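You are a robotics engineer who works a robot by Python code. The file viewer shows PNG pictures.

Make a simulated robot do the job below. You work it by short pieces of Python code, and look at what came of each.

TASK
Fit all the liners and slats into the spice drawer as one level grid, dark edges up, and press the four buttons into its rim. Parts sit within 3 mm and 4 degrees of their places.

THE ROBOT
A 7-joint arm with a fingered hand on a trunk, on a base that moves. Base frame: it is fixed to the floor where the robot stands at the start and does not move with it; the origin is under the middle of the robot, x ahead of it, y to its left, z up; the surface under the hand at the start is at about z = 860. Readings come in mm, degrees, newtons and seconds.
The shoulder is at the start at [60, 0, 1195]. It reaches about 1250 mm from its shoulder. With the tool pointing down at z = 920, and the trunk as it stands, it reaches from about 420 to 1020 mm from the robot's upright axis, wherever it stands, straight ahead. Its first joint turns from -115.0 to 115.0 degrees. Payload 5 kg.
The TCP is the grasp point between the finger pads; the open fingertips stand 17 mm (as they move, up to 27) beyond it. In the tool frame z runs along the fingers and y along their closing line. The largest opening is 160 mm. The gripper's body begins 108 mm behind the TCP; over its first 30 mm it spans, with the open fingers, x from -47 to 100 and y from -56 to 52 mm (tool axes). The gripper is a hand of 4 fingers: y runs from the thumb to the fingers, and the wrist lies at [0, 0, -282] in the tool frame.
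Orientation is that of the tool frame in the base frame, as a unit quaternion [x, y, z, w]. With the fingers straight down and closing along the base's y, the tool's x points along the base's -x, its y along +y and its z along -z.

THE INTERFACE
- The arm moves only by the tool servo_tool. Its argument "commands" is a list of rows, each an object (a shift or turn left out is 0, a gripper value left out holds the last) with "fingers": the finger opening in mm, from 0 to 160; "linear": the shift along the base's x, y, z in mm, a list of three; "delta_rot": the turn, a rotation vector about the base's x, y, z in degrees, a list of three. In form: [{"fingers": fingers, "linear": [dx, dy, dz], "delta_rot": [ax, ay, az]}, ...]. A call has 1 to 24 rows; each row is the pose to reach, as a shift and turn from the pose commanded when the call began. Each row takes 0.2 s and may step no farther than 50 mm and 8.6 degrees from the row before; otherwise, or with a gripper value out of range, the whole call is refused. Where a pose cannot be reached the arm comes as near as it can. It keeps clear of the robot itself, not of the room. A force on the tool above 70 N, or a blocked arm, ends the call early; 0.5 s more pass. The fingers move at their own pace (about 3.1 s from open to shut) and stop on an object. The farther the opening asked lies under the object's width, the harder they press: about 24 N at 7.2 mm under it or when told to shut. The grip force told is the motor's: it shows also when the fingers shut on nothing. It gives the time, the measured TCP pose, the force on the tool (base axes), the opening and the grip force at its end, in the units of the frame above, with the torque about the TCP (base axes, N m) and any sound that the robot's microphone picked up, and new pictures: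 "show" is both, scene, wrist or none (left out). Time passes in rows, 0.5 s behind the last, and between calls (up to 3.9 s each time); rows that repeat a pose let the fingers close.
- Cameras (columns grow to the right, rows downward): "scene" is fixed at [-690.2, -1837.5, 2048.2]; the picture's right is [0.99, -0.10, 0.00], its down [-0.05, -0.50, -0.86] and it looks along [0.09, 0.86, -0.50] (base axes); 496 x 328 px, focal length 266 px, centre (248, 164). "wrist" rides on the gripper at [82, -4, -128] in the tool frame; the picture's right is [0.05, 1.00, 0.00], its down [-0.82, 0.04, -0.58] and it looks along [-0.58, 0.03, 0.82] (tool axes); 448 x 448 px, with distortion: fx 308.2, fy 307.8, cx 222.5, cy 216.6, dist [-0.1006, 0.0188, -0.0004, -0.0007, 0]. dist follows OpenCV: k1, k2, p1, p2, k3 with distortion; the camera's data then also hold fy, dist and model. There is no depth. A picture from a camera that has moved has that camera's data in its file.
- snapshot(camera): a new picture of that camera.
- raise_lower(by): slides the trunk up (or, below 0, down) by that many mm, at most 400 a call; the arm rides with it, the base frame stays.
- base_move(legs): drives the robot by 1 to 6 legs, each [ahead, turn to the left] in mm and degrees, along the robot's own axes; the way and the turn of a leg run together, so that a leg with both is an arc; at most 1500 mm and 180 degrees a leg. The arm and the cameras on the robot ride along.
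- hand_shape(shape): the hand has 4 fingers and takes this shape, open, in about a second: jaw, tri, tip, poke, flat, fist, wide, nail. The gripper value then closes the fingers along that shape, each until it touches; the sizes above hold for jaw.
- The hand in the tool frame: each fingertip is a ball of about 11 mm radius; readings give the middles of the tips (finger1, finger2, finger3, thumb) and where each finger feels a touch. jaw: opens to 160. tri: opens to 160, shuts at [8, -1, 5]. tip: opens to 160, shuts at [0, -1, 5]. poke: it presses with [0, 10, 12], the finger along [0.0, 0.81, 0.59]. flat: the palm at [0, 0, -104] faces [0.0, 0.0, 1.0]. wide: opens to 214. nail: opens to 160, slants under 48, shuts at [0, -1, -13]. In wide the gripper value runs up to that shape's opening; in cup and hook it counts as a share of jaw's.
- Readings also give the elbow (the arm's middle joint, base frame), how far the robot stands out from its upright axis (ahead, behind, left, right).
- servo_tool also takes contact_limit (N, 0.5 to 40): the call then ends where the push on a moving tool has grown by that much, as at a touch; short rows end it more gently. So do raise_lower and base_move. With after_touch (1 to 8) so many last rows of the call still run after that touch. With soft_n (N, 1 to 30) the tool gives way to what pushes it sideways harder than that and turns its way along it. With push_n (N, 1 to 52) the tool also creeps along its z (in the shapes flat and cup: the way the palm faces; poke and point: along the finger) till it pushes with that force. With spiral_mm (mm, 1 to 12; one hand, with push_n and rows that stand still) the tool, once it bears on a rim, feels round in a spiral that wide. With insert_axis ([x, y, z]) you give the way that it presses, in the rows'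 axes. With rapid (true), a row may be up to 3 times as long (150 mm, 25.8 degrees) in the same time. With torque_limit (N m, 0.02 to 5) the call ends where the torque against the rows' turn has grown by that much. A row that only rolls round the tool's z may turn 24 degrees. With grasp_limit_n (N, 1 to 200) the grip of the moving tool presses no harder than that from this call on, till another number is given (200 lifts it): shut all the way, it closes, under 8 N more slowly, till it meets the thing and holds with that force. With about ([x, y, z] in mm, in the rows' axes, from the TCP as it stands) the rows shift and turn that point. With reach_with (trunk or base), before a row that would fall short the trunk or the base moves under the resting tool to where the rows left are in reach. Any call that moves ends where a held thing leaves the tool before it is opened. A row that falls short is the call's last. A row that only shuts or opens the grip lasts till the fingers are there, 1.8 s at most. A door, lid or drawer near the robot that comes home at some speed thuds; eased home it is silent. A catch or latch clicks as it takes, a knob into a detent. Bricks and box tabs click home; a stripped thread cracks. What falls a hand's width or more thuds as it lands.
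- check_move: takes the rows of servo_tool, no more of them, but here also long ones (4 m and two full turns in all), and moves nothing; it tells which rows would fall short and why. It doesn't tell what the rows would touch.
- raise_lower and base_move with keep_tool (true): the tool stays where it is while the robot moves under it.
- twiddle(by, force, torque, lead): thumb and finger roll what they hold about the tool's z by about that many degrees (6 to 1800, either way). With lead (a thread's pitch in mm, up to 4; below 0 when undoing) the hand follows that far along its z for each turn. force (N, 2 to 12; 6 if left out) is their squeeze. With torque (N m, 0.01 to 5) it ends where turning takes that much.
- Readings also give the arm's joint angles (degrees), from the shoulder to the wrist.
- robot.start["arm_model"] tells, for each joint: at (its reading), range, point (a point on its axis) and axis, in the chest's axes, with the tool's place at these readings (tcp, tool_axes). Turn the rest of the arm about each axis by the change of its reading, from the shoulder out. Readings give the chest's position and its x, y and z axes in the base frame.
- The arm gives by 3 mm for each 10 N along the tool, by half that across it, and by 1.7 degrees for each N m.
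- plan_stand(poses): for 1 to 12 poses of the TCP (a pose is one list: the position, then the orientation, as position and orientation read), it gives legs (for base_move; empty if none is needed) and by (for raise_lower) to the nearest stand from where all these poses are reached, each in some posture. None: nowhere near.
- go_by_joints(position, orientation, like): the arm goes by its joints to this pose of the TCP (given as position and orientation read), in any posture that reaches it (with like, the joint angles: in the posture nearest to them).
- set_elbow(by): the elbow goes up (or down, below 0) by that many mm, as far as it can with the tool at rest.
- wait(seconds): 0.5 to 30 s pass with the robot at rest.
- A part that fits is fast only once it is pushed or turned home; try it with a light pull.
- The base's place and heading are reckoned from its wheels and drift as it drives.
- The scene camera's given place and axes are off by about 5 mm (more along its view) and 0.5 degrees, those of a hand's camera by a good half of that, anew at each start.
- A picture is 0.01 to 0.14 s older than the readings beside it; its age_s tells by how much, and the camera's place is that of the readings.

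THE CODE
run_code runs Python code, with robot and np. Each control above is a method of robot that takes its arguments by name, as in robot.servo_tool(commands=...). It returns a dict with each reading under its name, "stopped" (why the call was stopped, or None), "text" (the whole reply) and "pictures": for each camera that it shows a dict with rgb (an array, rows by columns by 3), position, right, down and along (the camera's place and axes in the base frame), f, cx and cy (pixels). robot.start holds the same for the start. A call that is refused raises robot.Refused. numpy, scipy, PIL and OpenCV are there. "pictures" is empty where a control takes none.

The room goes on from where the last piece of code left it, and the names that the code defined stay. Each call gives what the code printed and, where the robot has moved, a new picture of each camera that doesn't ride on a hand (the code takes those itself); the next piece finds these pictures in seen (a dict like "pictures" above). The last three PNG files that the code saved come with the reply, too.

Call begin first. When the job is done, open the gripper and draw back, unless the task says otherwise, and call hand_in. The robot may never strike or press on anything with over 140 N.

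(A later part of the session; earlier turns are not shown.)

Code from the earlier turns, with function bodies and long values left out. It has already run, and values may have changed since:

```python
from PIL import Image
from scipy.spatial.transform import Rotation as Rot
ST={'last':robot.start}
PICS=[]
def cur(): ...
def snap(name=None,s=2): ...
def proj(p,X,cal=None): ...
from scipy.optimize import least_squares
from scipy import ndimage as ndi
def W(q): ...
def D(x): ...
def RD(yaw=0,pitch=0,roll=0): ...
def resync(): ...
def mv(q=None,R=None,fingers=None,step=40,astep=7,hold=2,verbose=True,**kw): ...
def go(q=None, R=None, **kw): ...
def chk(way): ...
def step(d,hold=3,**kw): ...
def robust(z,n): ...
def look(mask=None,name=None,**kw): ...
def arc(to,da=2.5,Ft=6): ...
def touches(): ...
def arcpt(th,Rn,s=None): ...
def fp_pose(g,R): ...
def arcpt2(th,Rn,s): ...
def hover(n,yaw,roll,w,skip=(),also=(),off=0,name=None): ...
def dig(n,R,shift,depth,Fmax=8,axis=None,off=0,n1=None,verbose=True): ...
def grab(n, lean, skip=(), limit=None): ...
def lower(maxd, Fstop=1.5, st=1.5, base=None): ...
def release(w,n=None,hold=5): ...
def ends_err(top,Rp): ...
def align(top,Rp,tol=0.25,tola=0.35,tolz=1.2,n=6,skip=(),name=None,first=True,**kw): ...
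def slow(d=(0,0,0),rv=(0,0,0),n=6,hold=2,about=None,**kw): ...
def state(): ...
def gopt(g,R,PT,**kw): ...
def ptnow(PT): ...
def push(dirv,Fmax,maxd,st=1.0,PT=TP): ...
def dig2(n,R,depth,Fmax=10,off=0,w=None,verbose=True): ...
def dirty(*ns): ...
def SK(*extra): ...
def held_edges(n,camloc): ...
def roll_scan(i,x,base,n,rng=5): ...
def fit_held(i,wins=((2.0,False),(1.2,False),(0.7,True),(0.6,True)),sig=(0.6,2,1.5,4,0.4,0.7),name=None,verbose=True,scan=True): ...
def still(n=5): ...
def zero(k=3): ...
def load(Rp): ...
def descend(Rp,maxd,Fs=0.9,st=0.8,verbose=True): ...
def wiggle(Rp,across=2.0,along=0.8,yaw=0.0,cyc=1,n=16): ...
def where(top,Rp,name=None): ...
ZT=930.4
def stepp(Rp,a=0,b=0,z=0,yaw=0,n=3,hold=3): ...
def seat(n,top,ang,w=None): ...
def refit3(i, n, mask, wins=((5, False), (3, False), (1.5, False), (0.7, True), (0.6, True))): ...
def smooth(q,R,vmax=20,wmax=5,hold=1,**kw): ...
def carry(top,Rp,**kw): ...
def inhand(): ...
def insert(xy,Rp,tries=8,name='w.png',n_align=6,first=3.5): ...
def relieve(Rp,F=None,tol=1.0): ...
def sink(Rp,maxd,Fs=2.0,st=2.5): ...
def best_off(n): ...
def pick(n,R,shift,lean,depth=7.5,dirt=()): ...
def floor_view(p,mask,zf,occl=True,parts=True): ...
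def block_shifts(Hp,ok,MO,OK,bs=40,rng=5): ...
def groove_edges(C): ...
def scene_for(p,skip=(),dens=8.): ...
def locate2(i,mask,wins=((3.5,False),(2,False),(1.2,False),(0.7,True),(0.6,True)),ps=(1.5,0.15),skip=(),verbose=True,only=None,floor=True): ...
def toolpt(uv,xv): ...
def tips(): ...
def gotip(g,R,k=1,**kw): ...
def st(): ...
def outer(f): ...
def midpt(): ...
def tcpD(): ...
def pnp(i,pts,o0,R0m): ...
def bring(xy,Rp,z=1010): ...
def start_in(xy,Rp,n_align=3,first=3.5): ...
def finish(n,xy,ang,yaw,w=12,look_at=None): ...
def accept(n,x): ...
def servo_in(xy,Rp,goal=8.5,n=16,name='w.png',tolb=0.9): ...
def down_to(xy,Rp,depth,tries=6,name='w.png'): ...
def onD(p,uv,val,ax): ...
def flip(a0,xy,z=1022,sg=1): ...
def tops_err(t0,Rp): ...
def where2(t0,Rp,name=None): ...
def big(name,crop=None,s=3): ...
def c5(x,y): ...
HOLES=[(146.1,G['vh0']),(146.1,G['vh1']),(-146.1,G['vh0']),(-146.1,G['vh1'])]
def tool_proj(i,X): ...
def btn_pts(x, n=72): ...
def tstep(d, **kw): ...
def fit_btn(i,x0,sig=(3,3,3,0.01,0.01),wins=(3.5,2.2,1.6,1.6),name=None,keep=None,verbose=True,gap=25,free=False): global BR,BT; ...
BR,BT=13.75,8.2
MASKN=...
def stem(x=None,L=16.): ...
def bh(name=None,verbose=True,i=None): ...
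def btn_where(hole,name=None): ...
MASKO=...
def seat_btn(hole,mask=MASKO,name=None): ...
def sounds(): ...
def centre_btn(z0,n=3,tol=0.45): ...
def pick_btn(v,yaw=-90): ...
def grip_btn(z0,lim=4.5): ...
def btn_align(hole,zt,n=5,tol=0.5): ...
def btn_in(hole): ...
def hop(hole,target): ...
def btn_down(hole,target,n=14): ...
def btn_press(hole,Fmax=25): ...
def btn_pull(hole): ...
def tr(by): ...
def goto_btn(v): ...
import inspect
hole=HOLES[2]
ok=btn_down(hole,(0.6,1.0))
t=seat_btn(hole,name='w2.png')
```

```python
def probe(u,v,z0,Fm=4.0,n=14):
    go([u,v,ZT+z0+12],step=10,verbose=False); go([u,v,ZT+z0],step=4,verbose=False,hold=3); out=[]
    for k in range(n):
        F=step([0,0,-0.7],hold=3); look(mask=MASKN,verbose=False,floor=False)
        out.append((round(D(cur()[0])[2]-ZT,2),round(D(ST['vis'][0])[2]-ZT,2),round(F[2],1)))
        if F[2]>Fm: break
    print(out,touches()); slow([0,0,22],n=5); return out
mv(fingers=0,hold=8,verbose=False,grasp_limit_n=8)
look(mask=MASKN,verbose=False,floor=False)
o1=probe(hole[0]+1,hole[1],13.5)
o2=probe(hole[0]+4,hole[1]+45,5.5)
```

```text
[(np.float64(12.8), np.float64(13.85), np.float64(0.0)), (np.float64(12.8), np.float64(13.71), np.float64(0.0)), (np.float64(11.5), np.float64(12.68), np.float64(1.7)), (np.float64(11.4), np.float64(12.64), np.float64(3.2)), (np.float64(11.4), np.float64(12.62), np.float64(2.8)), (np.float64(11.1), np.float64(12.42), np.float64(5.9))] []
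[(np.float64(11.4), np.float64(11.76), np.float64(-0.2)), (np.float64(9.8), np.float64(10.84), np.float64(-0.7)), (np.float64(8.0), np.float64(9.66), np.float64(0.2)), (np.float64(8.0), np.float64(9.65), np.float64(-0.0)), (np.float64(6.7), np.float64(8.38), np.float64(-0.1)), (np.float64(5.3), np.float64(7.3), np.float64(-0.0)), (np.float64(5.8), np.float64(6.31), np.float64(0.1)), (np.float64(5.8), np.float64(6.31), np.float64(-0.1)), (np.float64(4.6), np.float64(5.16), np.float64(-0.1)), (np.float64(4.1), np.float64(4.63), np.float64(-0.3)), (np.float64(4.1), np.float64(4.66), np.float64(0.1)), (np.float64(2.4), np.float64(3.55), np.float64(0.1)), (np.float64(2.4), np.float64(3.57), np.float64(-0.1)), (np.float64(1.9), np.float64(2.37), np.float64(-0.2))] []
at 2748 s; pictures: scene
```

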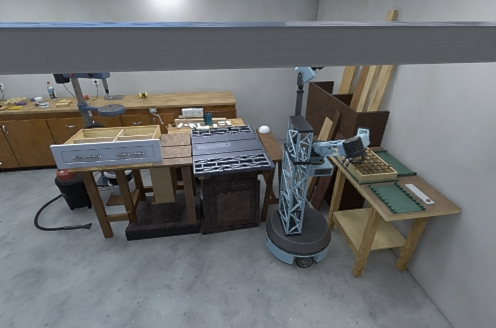

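```python
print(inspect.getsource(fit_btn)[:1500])
look(mask=MASKN,verbose=False,floor=False)
o2=probe(hole[0]+4,hole[1]+45,4.5)
print(ST['last']['fingertips'])
print([l for l in ST['last']['text'].split('\n') if 'tip' in l or 'touch' in l])
i=snap(); big('w.png',None,2) if False else Image.fromarray(PICS[i]['rgb']).resize((896,896),Image.LANCZOS).save('w.png')
```

```text
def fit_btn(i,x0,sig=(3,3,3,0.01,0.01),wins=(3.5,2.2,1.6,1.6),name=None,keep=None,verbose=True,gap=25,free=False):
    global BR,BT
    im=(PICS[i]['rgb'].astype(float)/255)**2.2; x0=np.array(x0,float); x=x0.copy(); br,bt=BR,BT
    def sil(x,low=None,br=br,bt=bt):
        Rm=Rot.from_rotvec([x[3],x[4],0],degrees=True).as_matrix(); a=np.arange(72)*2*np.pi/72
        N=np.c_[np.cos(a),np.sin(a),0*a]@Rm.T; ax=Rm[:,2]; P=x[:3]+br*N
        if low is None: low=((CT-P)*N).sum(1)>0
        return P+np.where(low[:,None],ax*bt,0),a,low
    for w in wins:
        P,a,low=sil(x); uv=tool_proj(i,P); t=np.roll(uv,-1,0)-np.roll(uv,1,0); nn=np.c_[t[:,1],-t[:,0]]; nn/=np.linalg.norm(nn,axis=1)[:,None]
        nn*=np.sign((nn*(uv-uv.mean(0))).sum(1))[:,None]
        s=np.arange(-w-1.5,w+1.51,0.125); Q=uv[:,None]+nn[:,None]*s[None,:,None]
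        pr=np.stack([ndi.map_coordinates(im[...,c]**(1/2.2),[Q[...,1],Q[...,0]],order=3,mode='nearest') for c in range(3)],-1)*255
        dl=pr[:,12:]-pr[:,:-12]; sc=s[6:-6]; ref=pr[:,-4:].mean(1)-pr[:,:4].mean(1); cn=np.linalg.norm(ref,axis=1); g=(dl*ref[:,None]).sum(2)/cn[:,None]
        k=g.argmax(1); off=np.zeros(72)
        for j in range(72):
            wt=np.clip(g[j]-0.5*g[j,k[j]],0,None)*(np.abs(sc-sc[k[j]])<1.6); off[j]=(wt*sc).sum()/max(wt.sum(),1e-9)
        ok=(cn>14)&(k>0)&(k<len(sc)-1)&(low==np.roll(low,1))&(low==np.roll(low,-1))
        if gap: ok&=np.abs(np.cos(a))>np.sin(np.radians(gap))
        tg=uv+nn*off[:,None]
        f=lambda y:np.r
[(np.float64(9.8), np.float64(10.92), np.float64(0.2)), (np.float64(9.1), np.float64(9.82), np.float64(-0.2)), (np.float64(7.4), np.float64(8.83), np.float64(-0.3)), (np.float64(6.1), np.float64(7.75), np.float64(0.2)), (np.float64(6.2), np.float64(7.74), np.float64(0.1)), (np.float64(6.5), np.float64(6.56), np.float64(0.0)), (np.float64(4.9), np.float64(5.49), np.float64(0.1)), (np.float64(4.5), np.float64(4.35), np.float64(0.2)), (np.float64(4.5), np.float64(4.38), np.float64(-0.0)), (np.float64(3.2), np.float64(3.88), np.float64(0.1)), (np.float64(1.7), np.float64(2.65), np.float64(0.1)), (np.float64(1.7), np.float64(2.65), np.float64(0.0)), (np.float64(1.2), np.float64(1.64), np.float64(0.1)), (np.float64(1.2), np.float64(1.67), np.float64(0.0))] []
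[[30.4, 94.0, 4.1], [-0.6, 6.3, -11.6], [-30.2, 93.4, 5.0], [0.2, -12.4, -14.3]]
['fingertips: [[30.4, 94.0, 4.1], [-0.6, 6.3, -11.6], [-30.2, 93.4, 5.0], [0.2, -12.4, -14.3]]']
at 2765 s; pictures: scene, w.png
```

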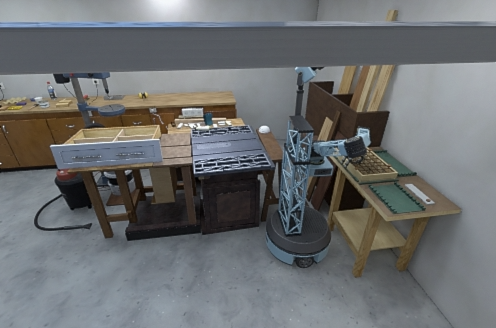

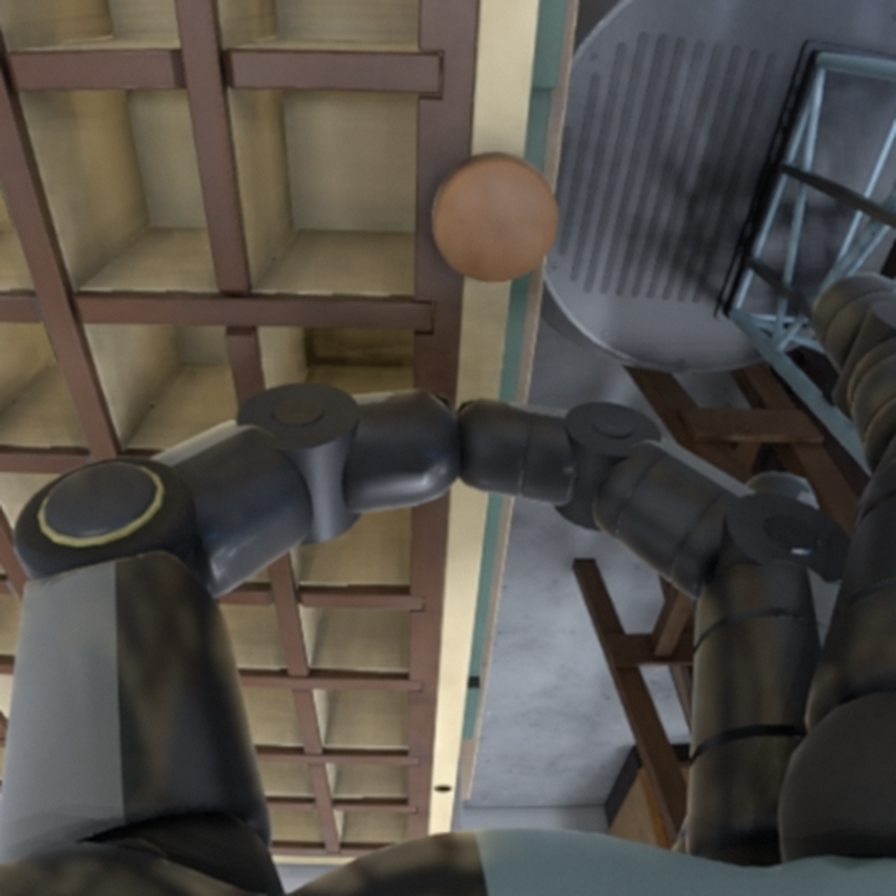

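```python
print(BR,BT)
look(mask=MASKN,floor=False)
print(D(ST['cmd'][0]),D(cur()[0]))
r=go([hole[0]+4,hole[1]+45,ZT+4.5],step=4,hold=3,verbose=False); print(r['text']); print(D(ST['cmd'][0]),D(cur()[0]))
look(mask=MASKN,floor=False)
```

```text
13.75 8.2
  look 750 D [-139.09 -103.51  952.44] bias [ 8.6  -7.82 13.45] [-0.08  1.13  0.06] fix [ 0.71 -0.62  1.08 -0.22  0.08  0.1 ] n 397 floor 0 med 0.17 fl 0.00 sd [0.28 0.11 0.19 0.04 0.1  0.02]
[-147.69  -95.69  938.99] [-141.67 -104.86  952.3 ]
t: 2765.6
position: [380.2, -59.6, 938.3]
orientation: [0.723, -0.691, -0.006, 0.005]
contact_force: [0.0, 1.1, -0.6]
ft_torque: [-0.01, 0.02, -0.03]
grip_width: 0.0
grasp_force: 7.6
shape: nail
fingertips: [[30.4, 94.0, 4.1], [-0.6, 6.3, -11.6], [-30.2, 93.4, 5.0], [0.2, -12.4, -14.3]]
joint angles: [86.1, 64.2, 106.3, 146.8, -61.5, 77.2, -121.6]
elbow: [134.2, -439.2, 1304.0]
out of reach, approached as far as the arm can: row 5 (row 5: joint 4 at its end (1 is at the shoulder); short by 5.0 mm and 0.0 degrees)
joints allow a turn about the tool's z of: [360.0, -60.0]
trunk travel left (down, up): [-431.0, 559.0]
robot x, y, heading: [2.4, 1.8, 0.4]
stands out: [462.0, 310.0, 350.0, 530.0]
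chest position: [0.8, -0.5, 1076.7]
chest axes: [[1.0, 0.0029, -0.0001], [-0.0029, 1.0, 0.0001], [0.0001, -0.0001, 1.0]]
stops so far: 1, the hardest at 73 N
[-150.7   -95.23  921.45] [-142.52 -103.92  938.3 ]
  look 751 D [-140.21 -103.7   939.83] bias [10.49 -8.47 18.38] [0.01 1.24 0.11] fix [ 0.23 -1.04  2.03 -0.05  0.11  0.15] n 342 floor 0 med 0.14 fl 0.00 sd [0.25 0.1  0.18 0.04 0.1  0.02]
at 2766 s; pictures: scene
```

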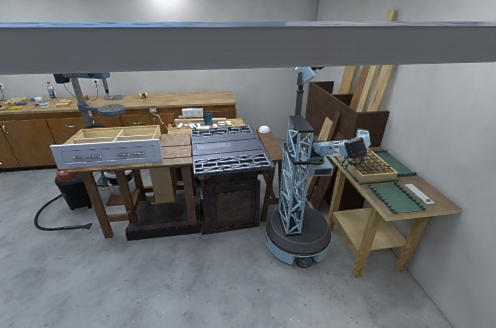

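```python
resync(); ST['bias']=(np.array([1.5,0.5,1.0]),Rot.identity()); ST['fix']=np.array([0.7,-0.5,1.1,-0.15,0.03,0.1])
slow([0,0,25],n=5); mv(fingers=36,hold=6,verbose=False)
V3=[]
for v,z in [(-115,962),(-135,958),(-160,952),(-190,950),(-230,950),(-280,950)]:
    r=smooth([-145,v,z],RD(90,0,0),vmax=12,hold=3); look(mask=MASKO,floor=False); V3.append(ST['pic'])
ims=[]
for i in V3:
    c=proj(PICS[i],W(np.array([[hole[0],hole[1],ZT+4]])))[0]; x1,y1=int(c[0]-45),int(c[1]-45)
    ims.append(np.array(Image.fromarray(PICS[i]['rgb']).crop((x1,y1,x1+90,y1+90)).resize((450,450),Image.LANCZOS)))
Image.fromarray(np.vstack([np.hstack(ims[:3]),np.hstack(ims[3:])])).save('w.png')
```

```text
look 752 D [-145.17 -114.4   962.55] bias [1.36 1.02 1.55] [0.01 0.42 0.26] fix [ 1.31  0.54  1.11 -0.06  0.02  0.2 ] n 462 floor 0 med 0.19 fl 0.00 sd [0.28 0.1  0.21 0.03 0.1  0.02]
  look 753 D [-144.32 -136.32  958.11] bias [ 2.04 -0.3   1.66] [0.46 0.29 0.54] fix [ 1.58 -0.25  1.69 -0.09  0.03  0.08] n 449 floor 0 med 0.17 fl 0.00 sd [0.27 0.1  0.2  0.03 0.1  0.02]
  look 754 D [-145.05 -159.34  951.36] bias [1.99 0.36 1.02] [0.53 0.22 0.35] fix [ 1.54 -1.38  1.57  0.04  0.02  0.25] n 427 floor 0 med 0.17 fl 0.00 sd [0.26 0.1  0.19 0.03 0.1  0.02]
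  look 755 D [-144.9  -191.25  951.21] bias [ 2.09 -0.89  2.22] [0.34 0.16 0.15] fix [ 1.27 -1.26  0.99  0.1   0.03  0.21] n 383 floor 0 med 0.18 fl 0.00 sd [0.28 0.1  0.23 0.04 0.1  0.02]
  look 756 D [-145.07 -230.9   950.19] bias [ 2.03 -1.79  2.41] [0.39 0.12 0.29] fix [ 1.71 -2.13  0.83  0.09  0.07  0.11] n 310 floor 0 med 0.15 fl 0.00 sd [0.31 0.12 0.32 0.05 0.11 0.03]
  look 757 D [-144.05 -279.49  948.75] bias [ 2.98 -1.28  1.16] [0.52 0.03 0.46] fix [ 1.91 -1.48  1.68  0.1  -0.02  0.19] n 253 floor 0 med 0.14 fl 0.00 sd [0.34 0.31 0.45 0.06 0.12 0.03]
at 2779 s; pictures: scene, w.png
```

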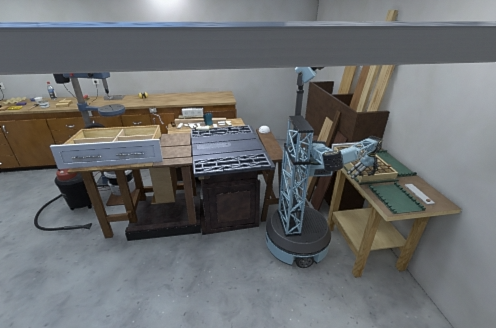

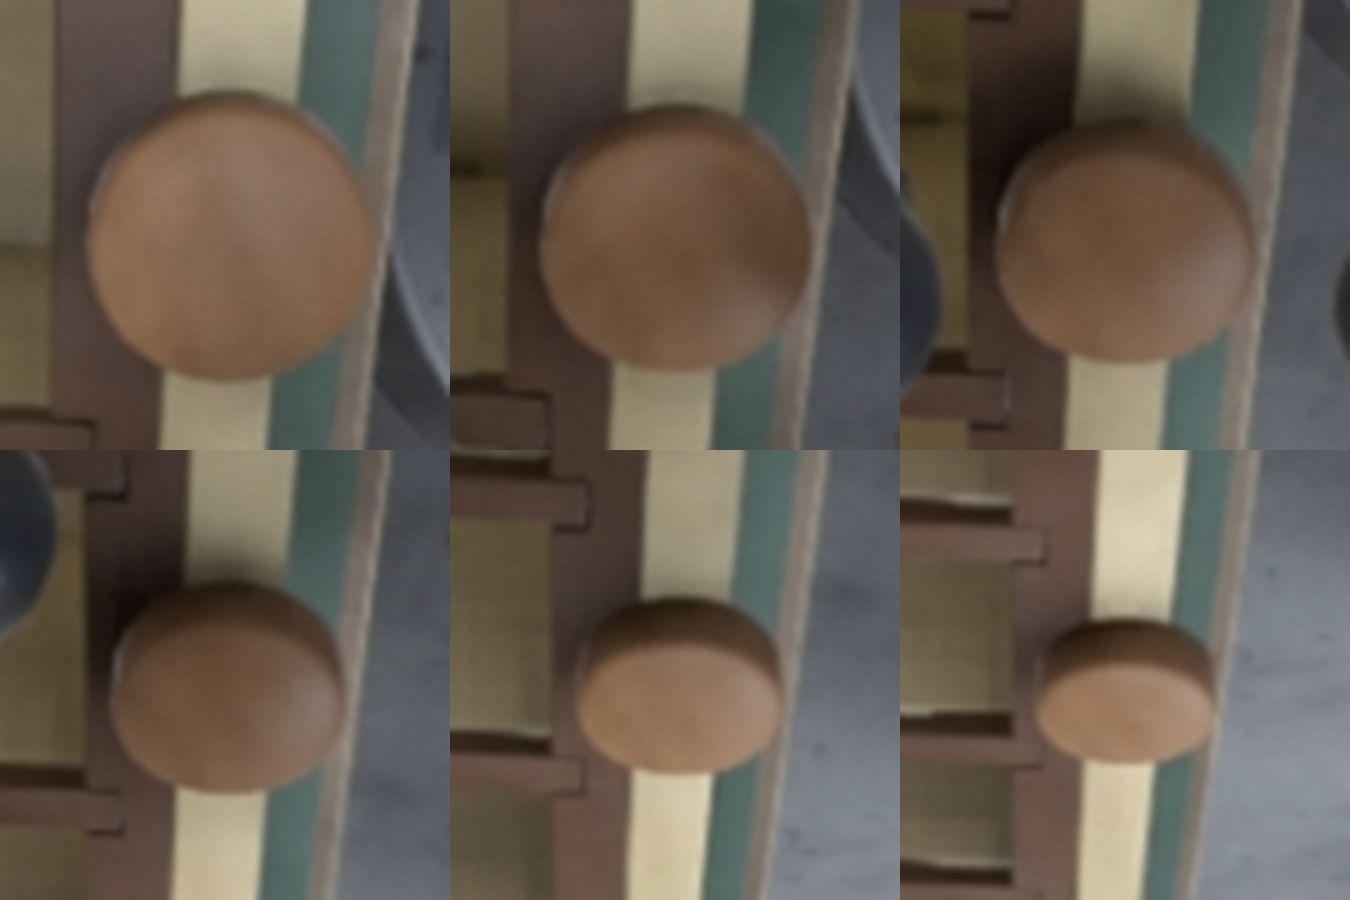

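```python
def surf(x):
    u,v,zl,zt,R,r,r2=x; a=np.arange(120)*2*np.pi/120; b=np.linspace(0,np.pi/2,9)
    rr=np.r_[R-r+r*np.cos(b),R-r2+r2*np.cos(b)]; zz=np.r_[zt-r+r*np.sin(b),zl+r2-r2*np.sin(b)]
    return np.c_[(u+rr[:,None]*np.cos(a)).ravel(),(v+rr[:,None]*np.sin(a)).ravel(),np.repeat(ZT+zz,120)]
NA=np.c_[np.cos(np.arange(60)*2*np.pi/60),np.sin(np.arange(60)*2*np.pi/60)]
def supp(i,x):
    uv=proj(PICS[i],W(surf(x))); s=uv@NA.T; k=s.argmax(0); return uv[k],s.max(0)
def edges_btn(i,x,w):
    uv,_=supp(i,x); nn=NA; im=PICS[i]['rgb'].astype(float)
    s=np.arange(-w-1.5,w+1.51,0.125); Q=uv[:,None]+nn[:,None]*s[None,:,None]
    pr=np.stack([ndi.map_coordinates(im[...,c],[Q[...,1],Q[...,0]],order=3,mode='nearest') for c in range(3)],-1)
    dl=pr[:,12:]-pr[:,:-12]; sc=s[6:-6]; ref=pr[:,-4:].mean(1)-pr[:,:4].mean(1); cn=np.linalg.norm(ref,axis=1); g=(dl*ref[:,None]).sum(2)/cn[:,None]
    k=g.argmax(1); off=np.zeros(60)
    for j in range(60):
        wt=np.clip(g[j]-0.5*g[j,k[j]],0,None)*(np.abs(sc-sc[k[j]])<1.6); off[j]=(wt*sc).sum()/max(wt.sum(),1e-9)
    ok=(cn>14)&(k>0)&(k<len(sc)-1)
    return ((uv+nn*off[:,None])*nn).sum(1),ok
def joint(V,x0,sig=(5,5,5,5,5,3,3)):
    x0=np.array(x0,float); x=x0.copy()
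    for w in (3,2,1.6):
        E=[edges_btn(i,x,w) for i in V]
        f=lambda y:np.r_[np.concatenate([(supp(i,y)[1]-e)[ok] for i,(e,ok) in zip(V,E)])/0.25,(y-x0)/np.array(sig)]
        n=sum(ok.sum() for e,ok in E)
        r=least_squares(f,x,loss=lambda z:robust(z,int(n)),f_scale=1.5,diff_step=None); x=r.x
    print('u,v,zlow,ztop,R,rtop,rlow',x,'n',n,'med',np.median(np.abs(r.fun[:-7]))*.25,'sd',np.sqrt(np.diag(np.linalg.inv(r.jac.T@r.jac))))
    return x
xj=joint(V3,[hole[0],hole[1],0,11,13.75,2,1])
xj2=joint(V3,[hole[0],hole[1],0,11,13.75,2,0.01],sig=(5,5,5,5,5,3,.01))
```

```text
u,v,zlow,ztop,R,rtop,rlow [-145.8  -147.49   -0.01   10.34   14.1     1.62    2.77] n 332 med 0.1994148318523088 sd [0.02 0.06 0.31 0.23 0.04 0.46 0.54]
u,v,zlow,ztop,R,rtop,rlow [-145.81 -147.41    1.49   10.02   13.96    0.95    0.01] n 332 med 0.2261083308277705 sd [0.02 0.06 0.08 0.23 0.04 0.48 0.01]
at 2779 s; pictures: none, as the robot has not moved
```

```python
R=RD(90,0,0); A=lambda *a:np.array(a,float)
smooth([-120,-280,985],R,vmax=15)
for um in (-100,-70,-40):
    t=chk([(A(um,-200,985),R),(A(um,-100,985),R),(A(um,0,985),R),(A(um,100,985),R),(A(um,140,985),R),(A(-120,140,985),R),(A(-146,140,985),R),(A(-146,140,970),R),(A(-146,140,950),R),(A(-146,140,930),R),(A(-150,136,925),R)])
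    print(um,t.split('\n')[0])
```

```text
-100 would fall short: row 5 (row 5: the arm would meet the robot's body; short by 20.0 mm and 0.0 degrees; another posture of the arm reaches the last pose; with reach_with the robot looks for a place from which the rows are in reach)
-70 would fall short: row 4, 5 (row 4: the arm would meet the robot's body; short by 13.0 mm and 0.0 degrees; another posture of the arm reaches the last pose; with reach_with the robot looks for a place from which the rows are in reach)
-40 would fall short: row 4, 5, 6, 8 (row 4: the arm would meet the robot's body; short by 33.0 mm and 0.0 degrees; another posture of the arm reaches the last pose; with reach_with the robot looks for a place from which the rows are in reach)
at 2781 s; pictures: scene
```

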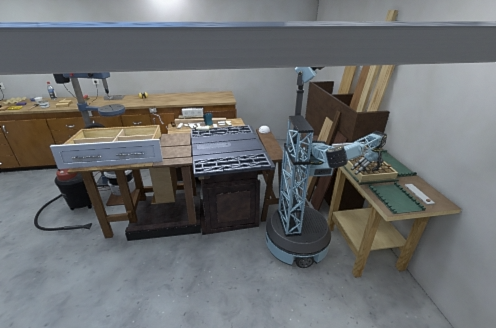

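```python
for yw in (45,55,65,75,105,120):
    R=RD(yw,0,0)
    t=chk([(A(-70,-200,985),R),(A(-70,-100,985),R),(A(-70,0,985),R),(A(-70,100,985),R),(A(-100,140,985),R),(A(-146,140,985),R),(A(-146,140,970),R),(A(-146,140,950),R),(A(-146,140,930),R),(A(-152,134,922),R)])
    print(yw,t.split('\n')[0])
print(ST['last']['joint angles'],ST['last']['elbow']); print([ (j.get('range')) for j in robot.start['arm_model']['joints']] if 'joints' in robot.start['arm_model'] else robot.start['arm_model'])
```

```text
45 would fall short: row 4, 5 (row 4: the arm would meet the robot's body; short by 23.0 mm and 0.0 degrees; another posture of the arm reaches the last pose; with reach_with the robot looks for a place from which the rows are in reach)
55 would fall short: row 4, 5 (row 4: the arm would meet the robot's body; short by 25.0 mm and 0.0 degrees; another posture of the arm reaches the last pose; with reach_with the robot looks for a place from which the rows are in reach)
65 would fall short: row 4, 5, 8 (row 4: the arm would meet the robot's body; short by 12.0 mm and 0.0 degrees; another posture of the arm reaches the last pose; with reach_with the robot looks for a place from which the rows are in reach)
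75 would fall short: row 4, 5, 8 (row 4: the arm would meet the robot's body; short by 13.0 mm and 0.0 degrees; another posture of the arm reaches the last pose; with reach_with the robot looks for a place from which the rows are in reach)
105 would fall short: row 4, 5, 8 (row 4: the arm would meet the robot's body; short by 13.0 mm and 0.0 degrees; another posture of the arm reaches the last pose; with reach_with the robot looks for a place from which the rows are in reach)
120 would fall short: row 4, 5, 8, 9, 10 (row 4: the arm would meet the robot's body; short by 25.0 mm and 0.0 degrees; another posture of the arm reaches the last pose; with reach_with the robot looks for a place from which the rows are in reach)
[101.8, 70.3, 107.9, 133.5, -63.7, 88.8, -147.9] [10.8, -465.4, 1258.4]
{'at': [44.73, 21.51, 24.86, 104.06, -10.56, 56.71, -105.58], 'range': [[-112.0, 112.0], [-18.0, 155.0], [-147.0, 147.0], [2.0, 147.0], [-164.0, 164.0], [-115.0, 115.0], [-172.0, 172.0]], 'point': [[59.9, 0.1, -99.9], [59.9, 0.1, 0.1], [98.9, -38.6, 139.4], [228.6, -141.5, 450.1], [367.7, -188.4, 404.7], [620.1, -258.6, 232.8], [620.1, -258.5, 162.8]], 'axis': [[0.0001, 0.0, -1.0], [0.7038, 0.7104, 0.0], [0.2604, -0.258, 0.9304], [0.3607, 0.9199, 0.1541], [0.8055, -0.2239, -0.5487], [0.2684, 0.9633, 0.001], [0.0005, 0.0009, -1.0]], 'slides': [False, False, False, False, False, False, False], 'tcp': [620.2, -258.4, -48.9], 'tool_axes': [[-1.0, -0.0001, -0.0005], [-0.0001, 1.0, 0.0009], [0.0005, 0.0009, -1.0]]}
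at 2781 s; pictures: scene
```

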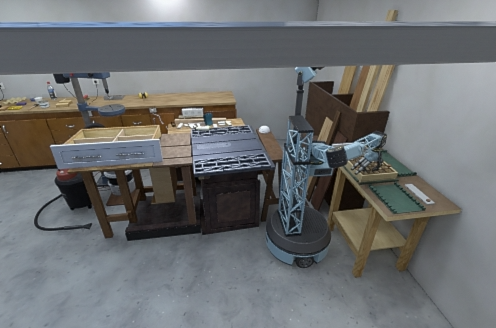

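```python
R=RD(90,0,0)
def st(): 
    l=ST['last']; print(D(cur()[0]),'j',l['joint angles'],'elb',l['elbow'],'chest',l['chest position'][2],'stands',l['stands out'],[x for x in l['text'].split('\n') if 'short' in x])
for q in [(-70,-150,985),(-70,-30,985),(-70,40,985)]:
    r=smooth(A(*q),R,vmax=20); st()
fine=lambda pts:[(A(*p),R) for p in pts]
print(chk(fine([(-70,60,985),(-70,80,985),(-70,100,985),(-80,120,985),(-100,140,985),(-120,140,985),(-146,140,985),(-146,140,970),(-146,140,950),(-146,140,930),(-152,134,922)])).split('\n')[0])
print(chk(fine([(-80,60,975),(-90,80,975),(-105,100,975),(-120,120,975),(-135,140,975),(-146,140,975),(-146,140,950),(-146,140,930),(-152,134,922)])).split('\n')[0])
```

```text
[ -73.81 -148.    984.1 ] j [85.4, 64.0, 106.3, 135.5, -60.6, 82.4, -130.6] elb [139.1, -438.6, 1307.0] chest 1076.9 stands [544.0, 310.0, 350.0, 533.0] []
[-73.67 -27.13 984.4 ] j [71.7, 57.8, 105.9, 137.8, -57.0, 76.3, -115.9] elb [233.4, -382.3, 1355.1] chest 1076.8 stands [537.0, 310.0, 350.0, 473.0] []
[-74.18  39.3  985.  ] j [62.3, 54.4, 104.3, 137.0, -55.5, 73.3, -108.3] elb [284.9, -333.8, 1376.6] chest 1076.5 stands [534.0, 310.0, 350.0, 426.0] []
would fall short: row 3, 4, 5, 9 (row 3: the arm would meet the robot's body; short by 8.0 mm and 0.0 degrees; another posture of the arm reaches the last pose; with reach_with the robot looks for a place from which the rows are in reach)
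every row is in reach
at 2787 s; pictures: scene
```

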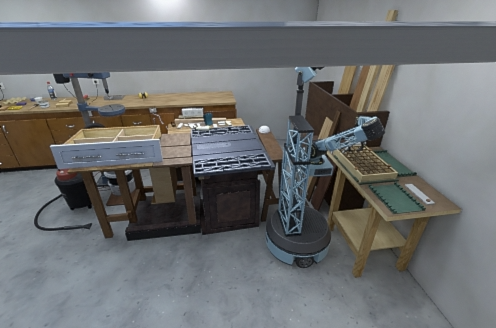

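```python
r=robot.set_elbow(by=-70); ST['last']=r; st(); print(r['stopped']); 
print(chk(fine([(-70,60,985),(-70,80,985),(-70,100,985),(-80,120,985),(-100,140,985),(-120,140,985),(-146,140,985),(-146,140,970),(-146,140,950),(-146,140,930),(-152,134,922)])).split('\n')[0])
print(chk(fine([(-80,60,975),(-90,80,975),(-105,100,975),(-120,120,975),(-135,140,975),(-146,140,975),(-146,140,950),(-146,140,930),(-152,134,922)])).split('\n')[0])
```

```text
[-73.86  39.68 985.2 ] j [60.2, 60.9, 106.5, 136.9, -58.5, 79.3, -104.4] elb [311.0, -352.3, 1328.8] chest 1076.3 stands [534.0, 310.0, 350.0, 440.0] []
None
would fall short: row 3, 4, 5, 9 (row 3: the arm would meet the robot's body; short by 8.0 mm and 0.0 degrees; another posture of the arm reaches the last pose; with reach_with the robot looks for a place from which the rows are in reach)
every row is in reach
at 2788 s; pictures: scene
```

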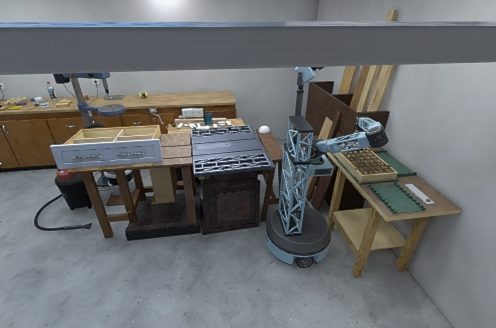

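```python
resync(); ST['bias']=(np.array([1.5,0.5,1.0]),Rot.identity())
for q in [(-90,80,977),(-120,120,977),(-146,140,977)]:
    r=smooth(A(*q),R,vmax=12); st()
look(mask=MASKO,floor=False,wins=((7,False),(3.5,False),(2,False),(1.2,False),(0.7,True),(0.6,True)),name='w2.png')
```

```text
[-89.95  80.91 974.3 ] j [60.3, 38.6, 98.9, 138.4, -46.4, 58.8, -113.3] elb [251.1, -244.8, 1472.6] chest 1076.5 stands [515.0, 310.0, 350.0, 350.0] []
[-122.17  120.31  975.3 ] j [59.8, 25.8, 99.0, 140.3, -34.6, 49.7, -118.6] elb [202.6, -160.5, 1527.0] chest 1076.0 stands [482.0, 310.0, 350.0, 350.0] []
[-148.8   140.78  976.6 ] j [60.2, 23.0, 102.7, 141.9, -31.0, 47.9, -117.3] elb [189.3, -142.0, 1539.5] chest 1075.9 stands [455.0, 310.0, 350.0, 350.0] []
  look 758 D [-145.3   141.    975.84] bias [ 2.22  1.42 -0.16] [-0.57 -0.29  0.13] fix [ 1.22  1.43  0.8  -0.49 -0.22  0.11] n 250 floor 0 med 0.23 fl 0.00 sd [0.31 0.25 0.25 0.07 0.09 0.04]
at 2795 s; pictures: scene, w2.png
```

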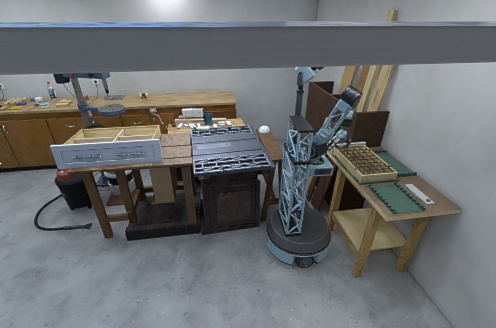

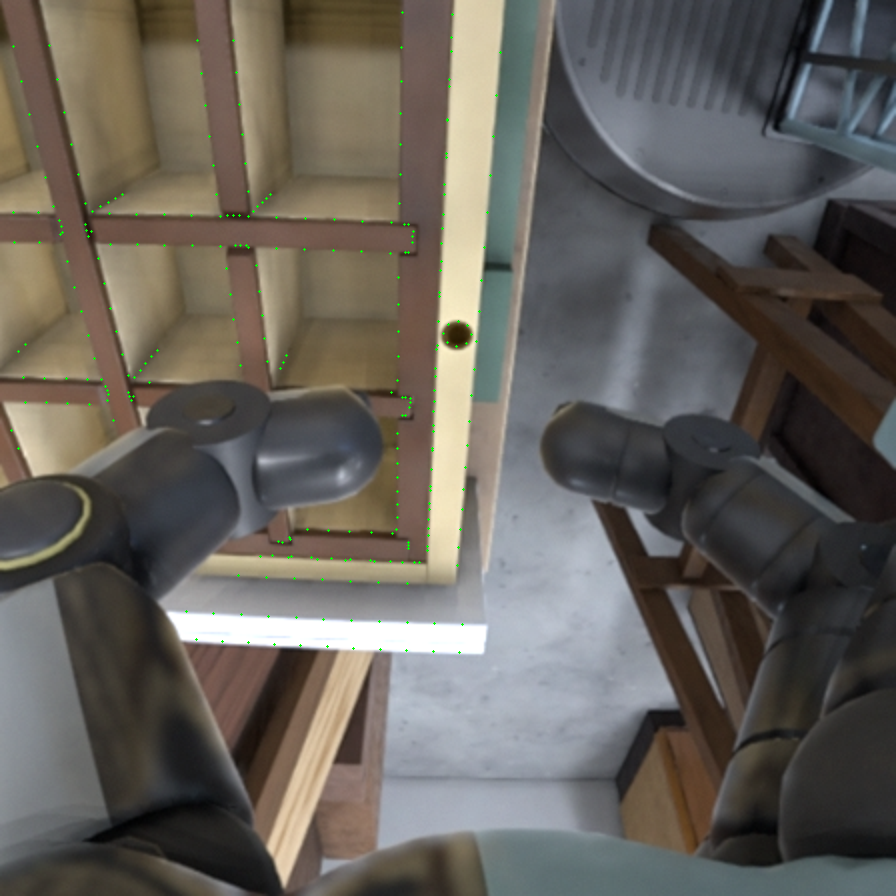

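```python
hole=HOLES[3]
def hole_meas(i,hole):
    p=PICS[i]; g=np.arange(-6,6.01,0.125); U,V=np.meshgrid(hole[0]+g,hole[1]+g); uv=proj(p,W(np.c_[U.ravel(),V.ravel(),np.full(U.size,ZT)]))
    im=p['rgb'].astype(float)[...,:2].mean(2); a=ndi.map_coordinates(im,[uv[:,1],uv[:,0]],order=3).reshape(U.shape)
    rr=np.hypot(U-hole[0],V-hole[1]); hi=np.median(a[(np.abs(U-hole[0])<4)&(rr>5.3)]); lo=np.median(a[rr<3]); m=(a<(hi+lo)/2)&(np.abs(U-hole[0])<5.5)
    l,n=ndi.label(m); m=l==l[len(g)//2,len(g)//2]
    print('  hole',U[m].mean(),V[m].mean(),'dia',2*np.sqrt(m.sum()/np.pi)*.125)
for z in (965,955,945):
    r=smooth(A(-146.1,140,z),R,vmax=6,hold=3); st(); look(mask=MASKO,floor=False); hole_meas(ST['pic'],hole)
print(chk(fine([(-146,140,935),(-146,140,925),(-150,136,920)])).split('\n')[0])
# same measure on the right hole, from the picture before button 3 went in
hole_meas(682,HOLES[2])
```

```text
[-147.69  140.82  964.8 ] j [60.3, 18.0, 99.5, 142.6, -25.4, 43.4, -124.2] elb [170.8, -105.4, 1552.2] chest 1076.1 stands [455.0, 310.0, 350.0, 350.0] []
  look 759 D [-146.05  140.42  964.97] bias [ 2.28  1.84 -0.19] [-0.63 -0.02  0.23] fix [-0.02  0.44  0.97 -0.51 -0.1   0.2 ] n 242 floor 0 med 0.25 fl 0.00 sd [0.28 0.22 0.24 0.07 0.09 0.04]
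  hole -145.77758335303852 140.56717121979761 dia 9.172419625810475
[-148.59  140.87  954.3 ] j [60.1, 12.1, 96.5, 143.3, -18.8, 39.3, -131.7] elb [147.6, -63.6, 1567.9] chest 1077.1 stands [455.0, 310.0, 350.0, 350.0] []
  look 760 D [-145.93  140.21  955.12] bias [ 2.45  2.06 -0.08] [-0.88 -0.23  0.31] fix [ 0.89  1.08  1.41 -0.58 -0.18  0.1 ] n 229 floor 0 med 0.25 fl 0.00 sd [0.26 0.2  0.23 0.07 0.09 0.04]
  hole -145.73139324487332 140.6664023529266 dia 9.080867518551754
[-148.22  140.45  943.7 ] j [77.8, -2.0, 107.4, 143.8, 4.9, 35.6, -157.2] elb [94.4, 38.6, 1574.9] chest 1077.6 stands [455.0, 310.0, 350.0, 350.0] []
  look 761 D [-145.82  140.35  944.3 ] bias [ 2.73  2.41 -0.77] [-0.63 -0.05  0.41] fix [ 0.86  0.58  1.78 -0.64 -0.25  0.07] n 219 floor 0 med 0.24 fl 0.00 sd [0.24 0.17 0.22 0.06 0.09 0.04]
  hole -145.79510035419125 140.76827278756926 dia 9.17892411992125
every row is in reach
  hole -145.85117318435755 -147.08570332157635 dia 9.435427721732012
at 2802 s; pictures: scene
```

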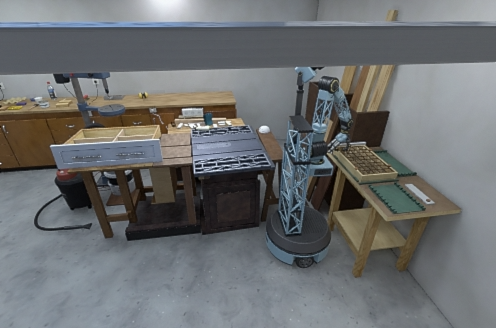

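```python
R=RD(90,0,0)
for q in [(-146,140,990),(-100,100,1000),(-40,20,1000),(0,-100,1000)]:
    r=smooth(A(*q),R,vmax=14); st()
```

```text
[-149.86  137.73  990.3 ] j [82.1, 11.0, 118.0, 141.4, -13.5, 44.3, -136.5] elb [113.0, -68.8, 1569.8] chest 1076.0 stands [454.0, 310.0, 350.0, 350.0] []
[-101.85   99.78 1000.2 ] j [81.7, 9.3, 108.3, 137.6, -11.7, 45.7, -147.5] elb [112.8, -59.0, 1569.6] chest 1075.7 stands [503.0, 310.0, 350.0, 350.0] []
[ -42.49   19.66 1001.  ] j [70.9, 15.7, 87.9, 132.7, -20.6, 48.4, -151.7] elb [145.2, -117.3, 1557.9] chest 1075.9 stands [566.0, 310.0, 350.0, 350.0] []
[  -2.28 -101.4  1000.1 ] j [76.7, 27.5, 84.1, 127.1, -33.6, 54.8, -155.0] elb [156.6, -217.0, 1517.7] chest 1076.1 stands [613.0, 310.0, 350.0, 350.0] []
at 2811 s; pictures: scene
```

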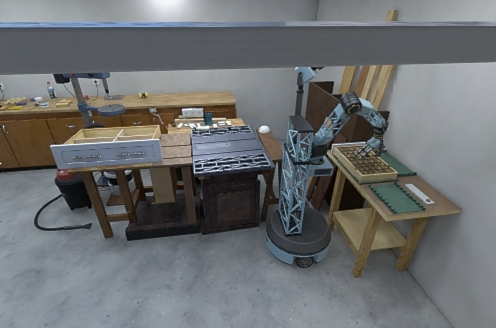

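```python
r=smooth(A(0,-100,1030),R,vmax=14)
r=robot.raise_lower(by=290,keep_tool=True); ST['last']=r; print(r['stopped']); resync(); ST['bias']=(np.array([1.5,0.5,1.0]),Rot.identity()); st()
print(chk(fine([(-30,-50,990),(-60,20,985),(-90,80,980),(-120,120,977),(-146,140,977),(-146,140,960),(-146,140,945),(-146,140,930),(-152,134,922)])).split('\n')[0])
print(chk([(A(60,-250,1030),RD(0,0,0)),(A(150,-400,1000),RD(-90,0,0)),(A(205.5,-540,990),RD(-90,0,0)),(A(205.5,-540,900),RD(-90,0,0)),(A(205.5,-540,865),RD(-90,0,0))]).split('\n')[0])
```

```text
None
[  -2.49 -101.59 1028.5 ] j [45.9, 45.7, 45.5, 132.8, -70.9, 32.2, -125.2] elb [345.5, -248.7, 1693.8] chest 1365.8 stands [613.0, 310.0, 350.0, 350.0] []
every row is in reach
every row is in reach
at 2817 s; pictures: scene
```

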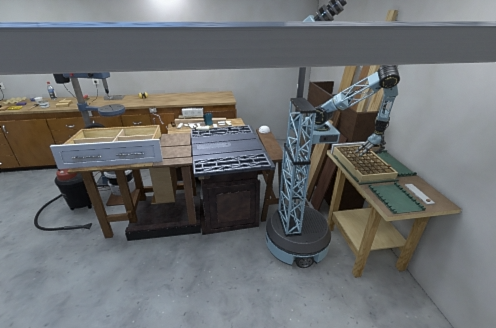

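```python
for q in [(-60,20,990),(-110,100,980),(-146,140,977)]:
    r=smooth(A(*q),R,vmax=16); st()
look(mask=MASKO,floor=False,wins=((7,False),(3.5,False),(2,False),(1.2,False),(0.7,True),(0.6,True)),name='w2.png'); hole_meas(ST['pic'],hole)
for z in (962,950,942):
    r=smooth(A(-146.1,140,z),R,vmax=6,hold=3); st(); look(mask=MASKO,floor=False); hole_meas(ST['pic'],hole)
```

```text
[-60.87  20.65 990.  ] j [27.0, 47.9, 40.2, 139.9, -90.3, 28.9, -90.0] elb [423.8, -150.5, 1678.2] chest 1367.1 stands [549.0, 310.0, 350.0, 350.0] []
[-111.47  101.41  981.2 ] j [17.8, 51.6, 43.8, 143.6, -99.0, 33.5, -69.3] elb [460.0, -96.2, 1652.8] chest 1367.1 stands [544.0, 310.0, 350.0, 350.0] []
[-147.04  139.99  979.2 ] j [12.9, 54.3, 46.6, 145.5, -102.3, 37.4, -58.8] elb [480.1, -60.8, 1633.7] chest 1363.9 stands [565.0, 310.0, 350.0, 350.0] []
  look 762 D [-144.52  140.81  978.17] bias [3.01 1.22 2.17] [-0.85 -0.31  0.05] fix [ 1.83  0.98  1.73 -0.65 -0.26  0.04] n 252 floor 0 med 0.24 fl 0.00 sd [0.32 0.24 0.25 0.07 0.1  0.04]
  hole -145.73387374109552 140.60880341323755 dia 8.999442853081975
[-149.26  139.61  960.2 ] j [13.3, 56.9, 45.2, 145.1, -106.4, 37.3, -57.0] elb [491.9, -71.2, 1613.1] chest 1363.9 stands [575.0, 310.0, 350.0, 350.0] []
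  look 763 D [-146.06  139.85  961.8 ] bias [3.04 1.07 1.97] [-0.74 -0.08  0.2 ] fix [ 0.41  1.37  1.05 -0.55 -0.18  0.14] n 223 floor 0 med 0.23 fl 0.00 sd [0.27 0.22 0.25 0.07 0.09 0.04]
  hole -145.78225353831132 140.78509222694794 dia 9.029236933363936
[-148.31  138.75  949.7 ] j [13.3, 59.1, 44.6, 144.7, -108.7, 38.5, -55.8] elb [500.0, -72.6, 1593.0] chest 1366.2 stands [583.0, 310.0, 350.0, 350.0] []
  look 764 D [-146.47  139.17  950.36] bias [2.68 0.25 2.34] [-0.64  0.12  0.31] fix [-0.21  1.6   0.35 -0.76 -0.18  0.01] n 215 floor 0 med 0.23 fl 0.00 sd [0.25 0.19 0.23 0.07 0.09 0.04]
  hole -145.77854938271602 140.77302780527887 dia 8.976201309032236
[-148.63  140.17  941.9 ] j [12.9, 60.5, 44.2, 144.4, -110.8, 39.6, -53.7] elb [505.7, -68.9, 1582.9] chest 1366.2 stands [589.0, 310.0, 350.0, 350.0] []
  look 765 D [-146.03  140.6   942.67] bias [2.75 0.85 3.  ] [-0.69 -0.22 -0.09] fix [ 0.12  1.34  1.3  -0.78 -0.26 -0.  ] n 209 floor 0 med 0.21 fl 0.00 sd [0.24 0.18 0.24 0.07 0.1  0.04]
  hole -145.76455223880592 140.9094954669704 dia 8.94289432475177
at 2828 s; pictures: scene, w2.png
```

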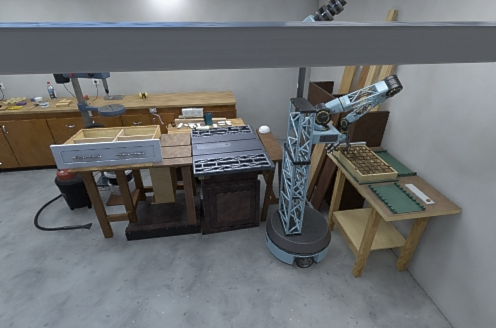

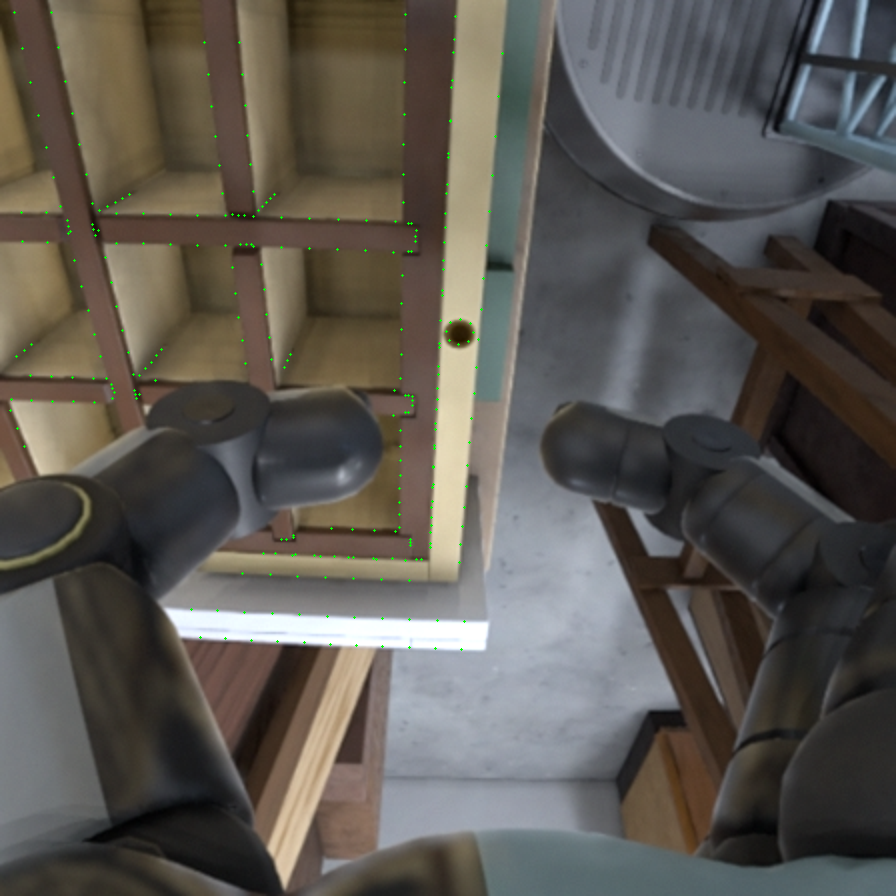

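```python
ST['fix3']=ST['fix'].copy()
smooth(A(-146,140,980),R,vmax=12); smooth(A(-70,40,1005),R,vmax=20); smooth(A(40,-200,1030),R,vmax=25); st()
smooth(A(100,-350,1030),RD(0,0,0),vmax=25,wmax=8); st()
ST['bias']=(np.array([1.5,0.5,-0.5]),Rot.identity())
smooth(A(180,-470,1010),RD(-90,0,0),vmax=25,wmax=8); st()
print(chk([(A(205.5,-540,990),RD(-90,0,0)),(A(205.5,-540,900),RD(-90,0,0)),(A(205.5,-540,860),RD(-90,0,0))]).split('\n')[0])
goto_btn(-540); st()
```

```text
[  36.25 -201.73 1028.8 ] j [55.1, 49.8, 46.5, 123.5, -64.2, 37.1, -144.6] elb [317.3, -308.2, 1667.6] chest 1368.0 stands [658.0, 310.0, 350.0, 403.0] []
[  98.39 -350.61 1029.4 ] j [51.1, 49.5, 31.2, 106.0, -40.2, 36.6, -88.2] elb [333.3, -295.6, 1665.7] chest 1367.2 stands [690.0, 310.0, 350.0, 389.0] []
[ 178.46 -469.91 1012.1 ] j [39.4, 56.6, 11.8, 82.3, -14.4, 42.7, -25.1] elb [408.7, -271.6, 1608.8] chest 1366.9 stands [861.0, 310.0, 350.0, 471.0] []
every row is in reach
  button [-1.91  1.94 20.18  0.    0.  ] n 68 med 0.09 sd [0.12 0.03 0.21 0.01 0.01]
[ 205.9 -540.1  881.6] j [40.3, 73.9, 10.7, 62.9, -14.5, 44.5, -29.9] elb [440.3, -312.9, 1465.7] chest 1366.0 stands [891.0, 310.0, 350.0, 543.0] []
at 2851 s; pictures: scene, w2.png
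```

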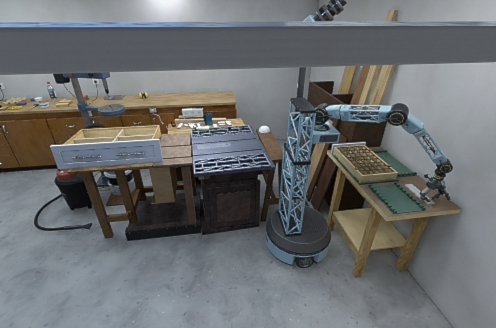

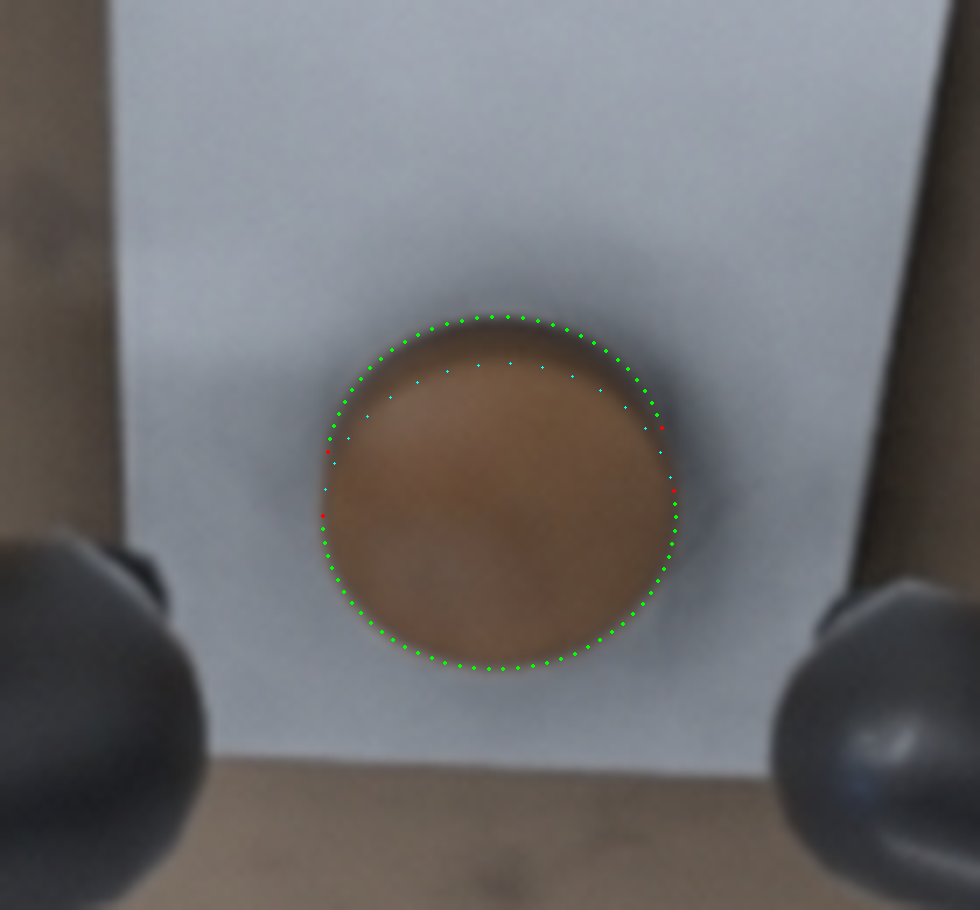

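```python
ok=grip_btn(4); print(ok); st()
```

```text
button [-0.67 -0.83  5.15 -0.   -0.  ] n 67 med 0.06 sd [0.1  0.03 0.17 0.01 0.01]
  button [ 0.38 -0.03  4.32  0.   -0.  ] n 68 med 0.06 sd [0.1  0.03 0.17 0.01 0.01]
  button [ 1.24 -0.65 -3.67 -0.    0.  ] n 68 med 0.09 sd [0.1  0.03 0.15 0.01 0.01]
  button [ 0.3   0.13 -3.89  0.    0.  ] n 68 med 0.07 sd [0.1  0.03 0.15 0.01 0.01]
5 [0.42 0.14 2.42] [None, [21.8, -1.2], None, None]
  button [ 0.01  0.27 -7.84 -0.   -0.  ] n 51 med 0.07 sd [0.11 0.04 0.16 0.01 0.01]
  button [ 0.11 -0.88 -7.52 -0.   -0.  ] n 51 med 0.07 sd [0.11 0.04 0.17 0.01 0.01]
24.0 4.1 [None, [13.6, -11.4], [106.1, 8.8], [-18.1, -10.3]] [-0.12 -0.03  2.19]
[ 1.09 -0.16 40.4 ] [0.7, -0.2, 1405.1] None
  button [-0.11  0.06 -7.24 -1.58 -0.63] n 50 med 0.05 sd [0.17 0.09 0.35 0.76 0.77]
4.6 24.1 [None, [13.1, -11.7], None, [-15.6, -11.8]]
True
[ 206.71 -541.84  909.1 ] j [40.9, 75.1, 11.7, 62.2, -16.2, 44.2, -29.1] elb [443.1, -314.6, 1489.9] chest 1405.1 stands [866.0, 310.0, 350.0, 543.0] []
at 2865 s; pictures: scene, w.png
```

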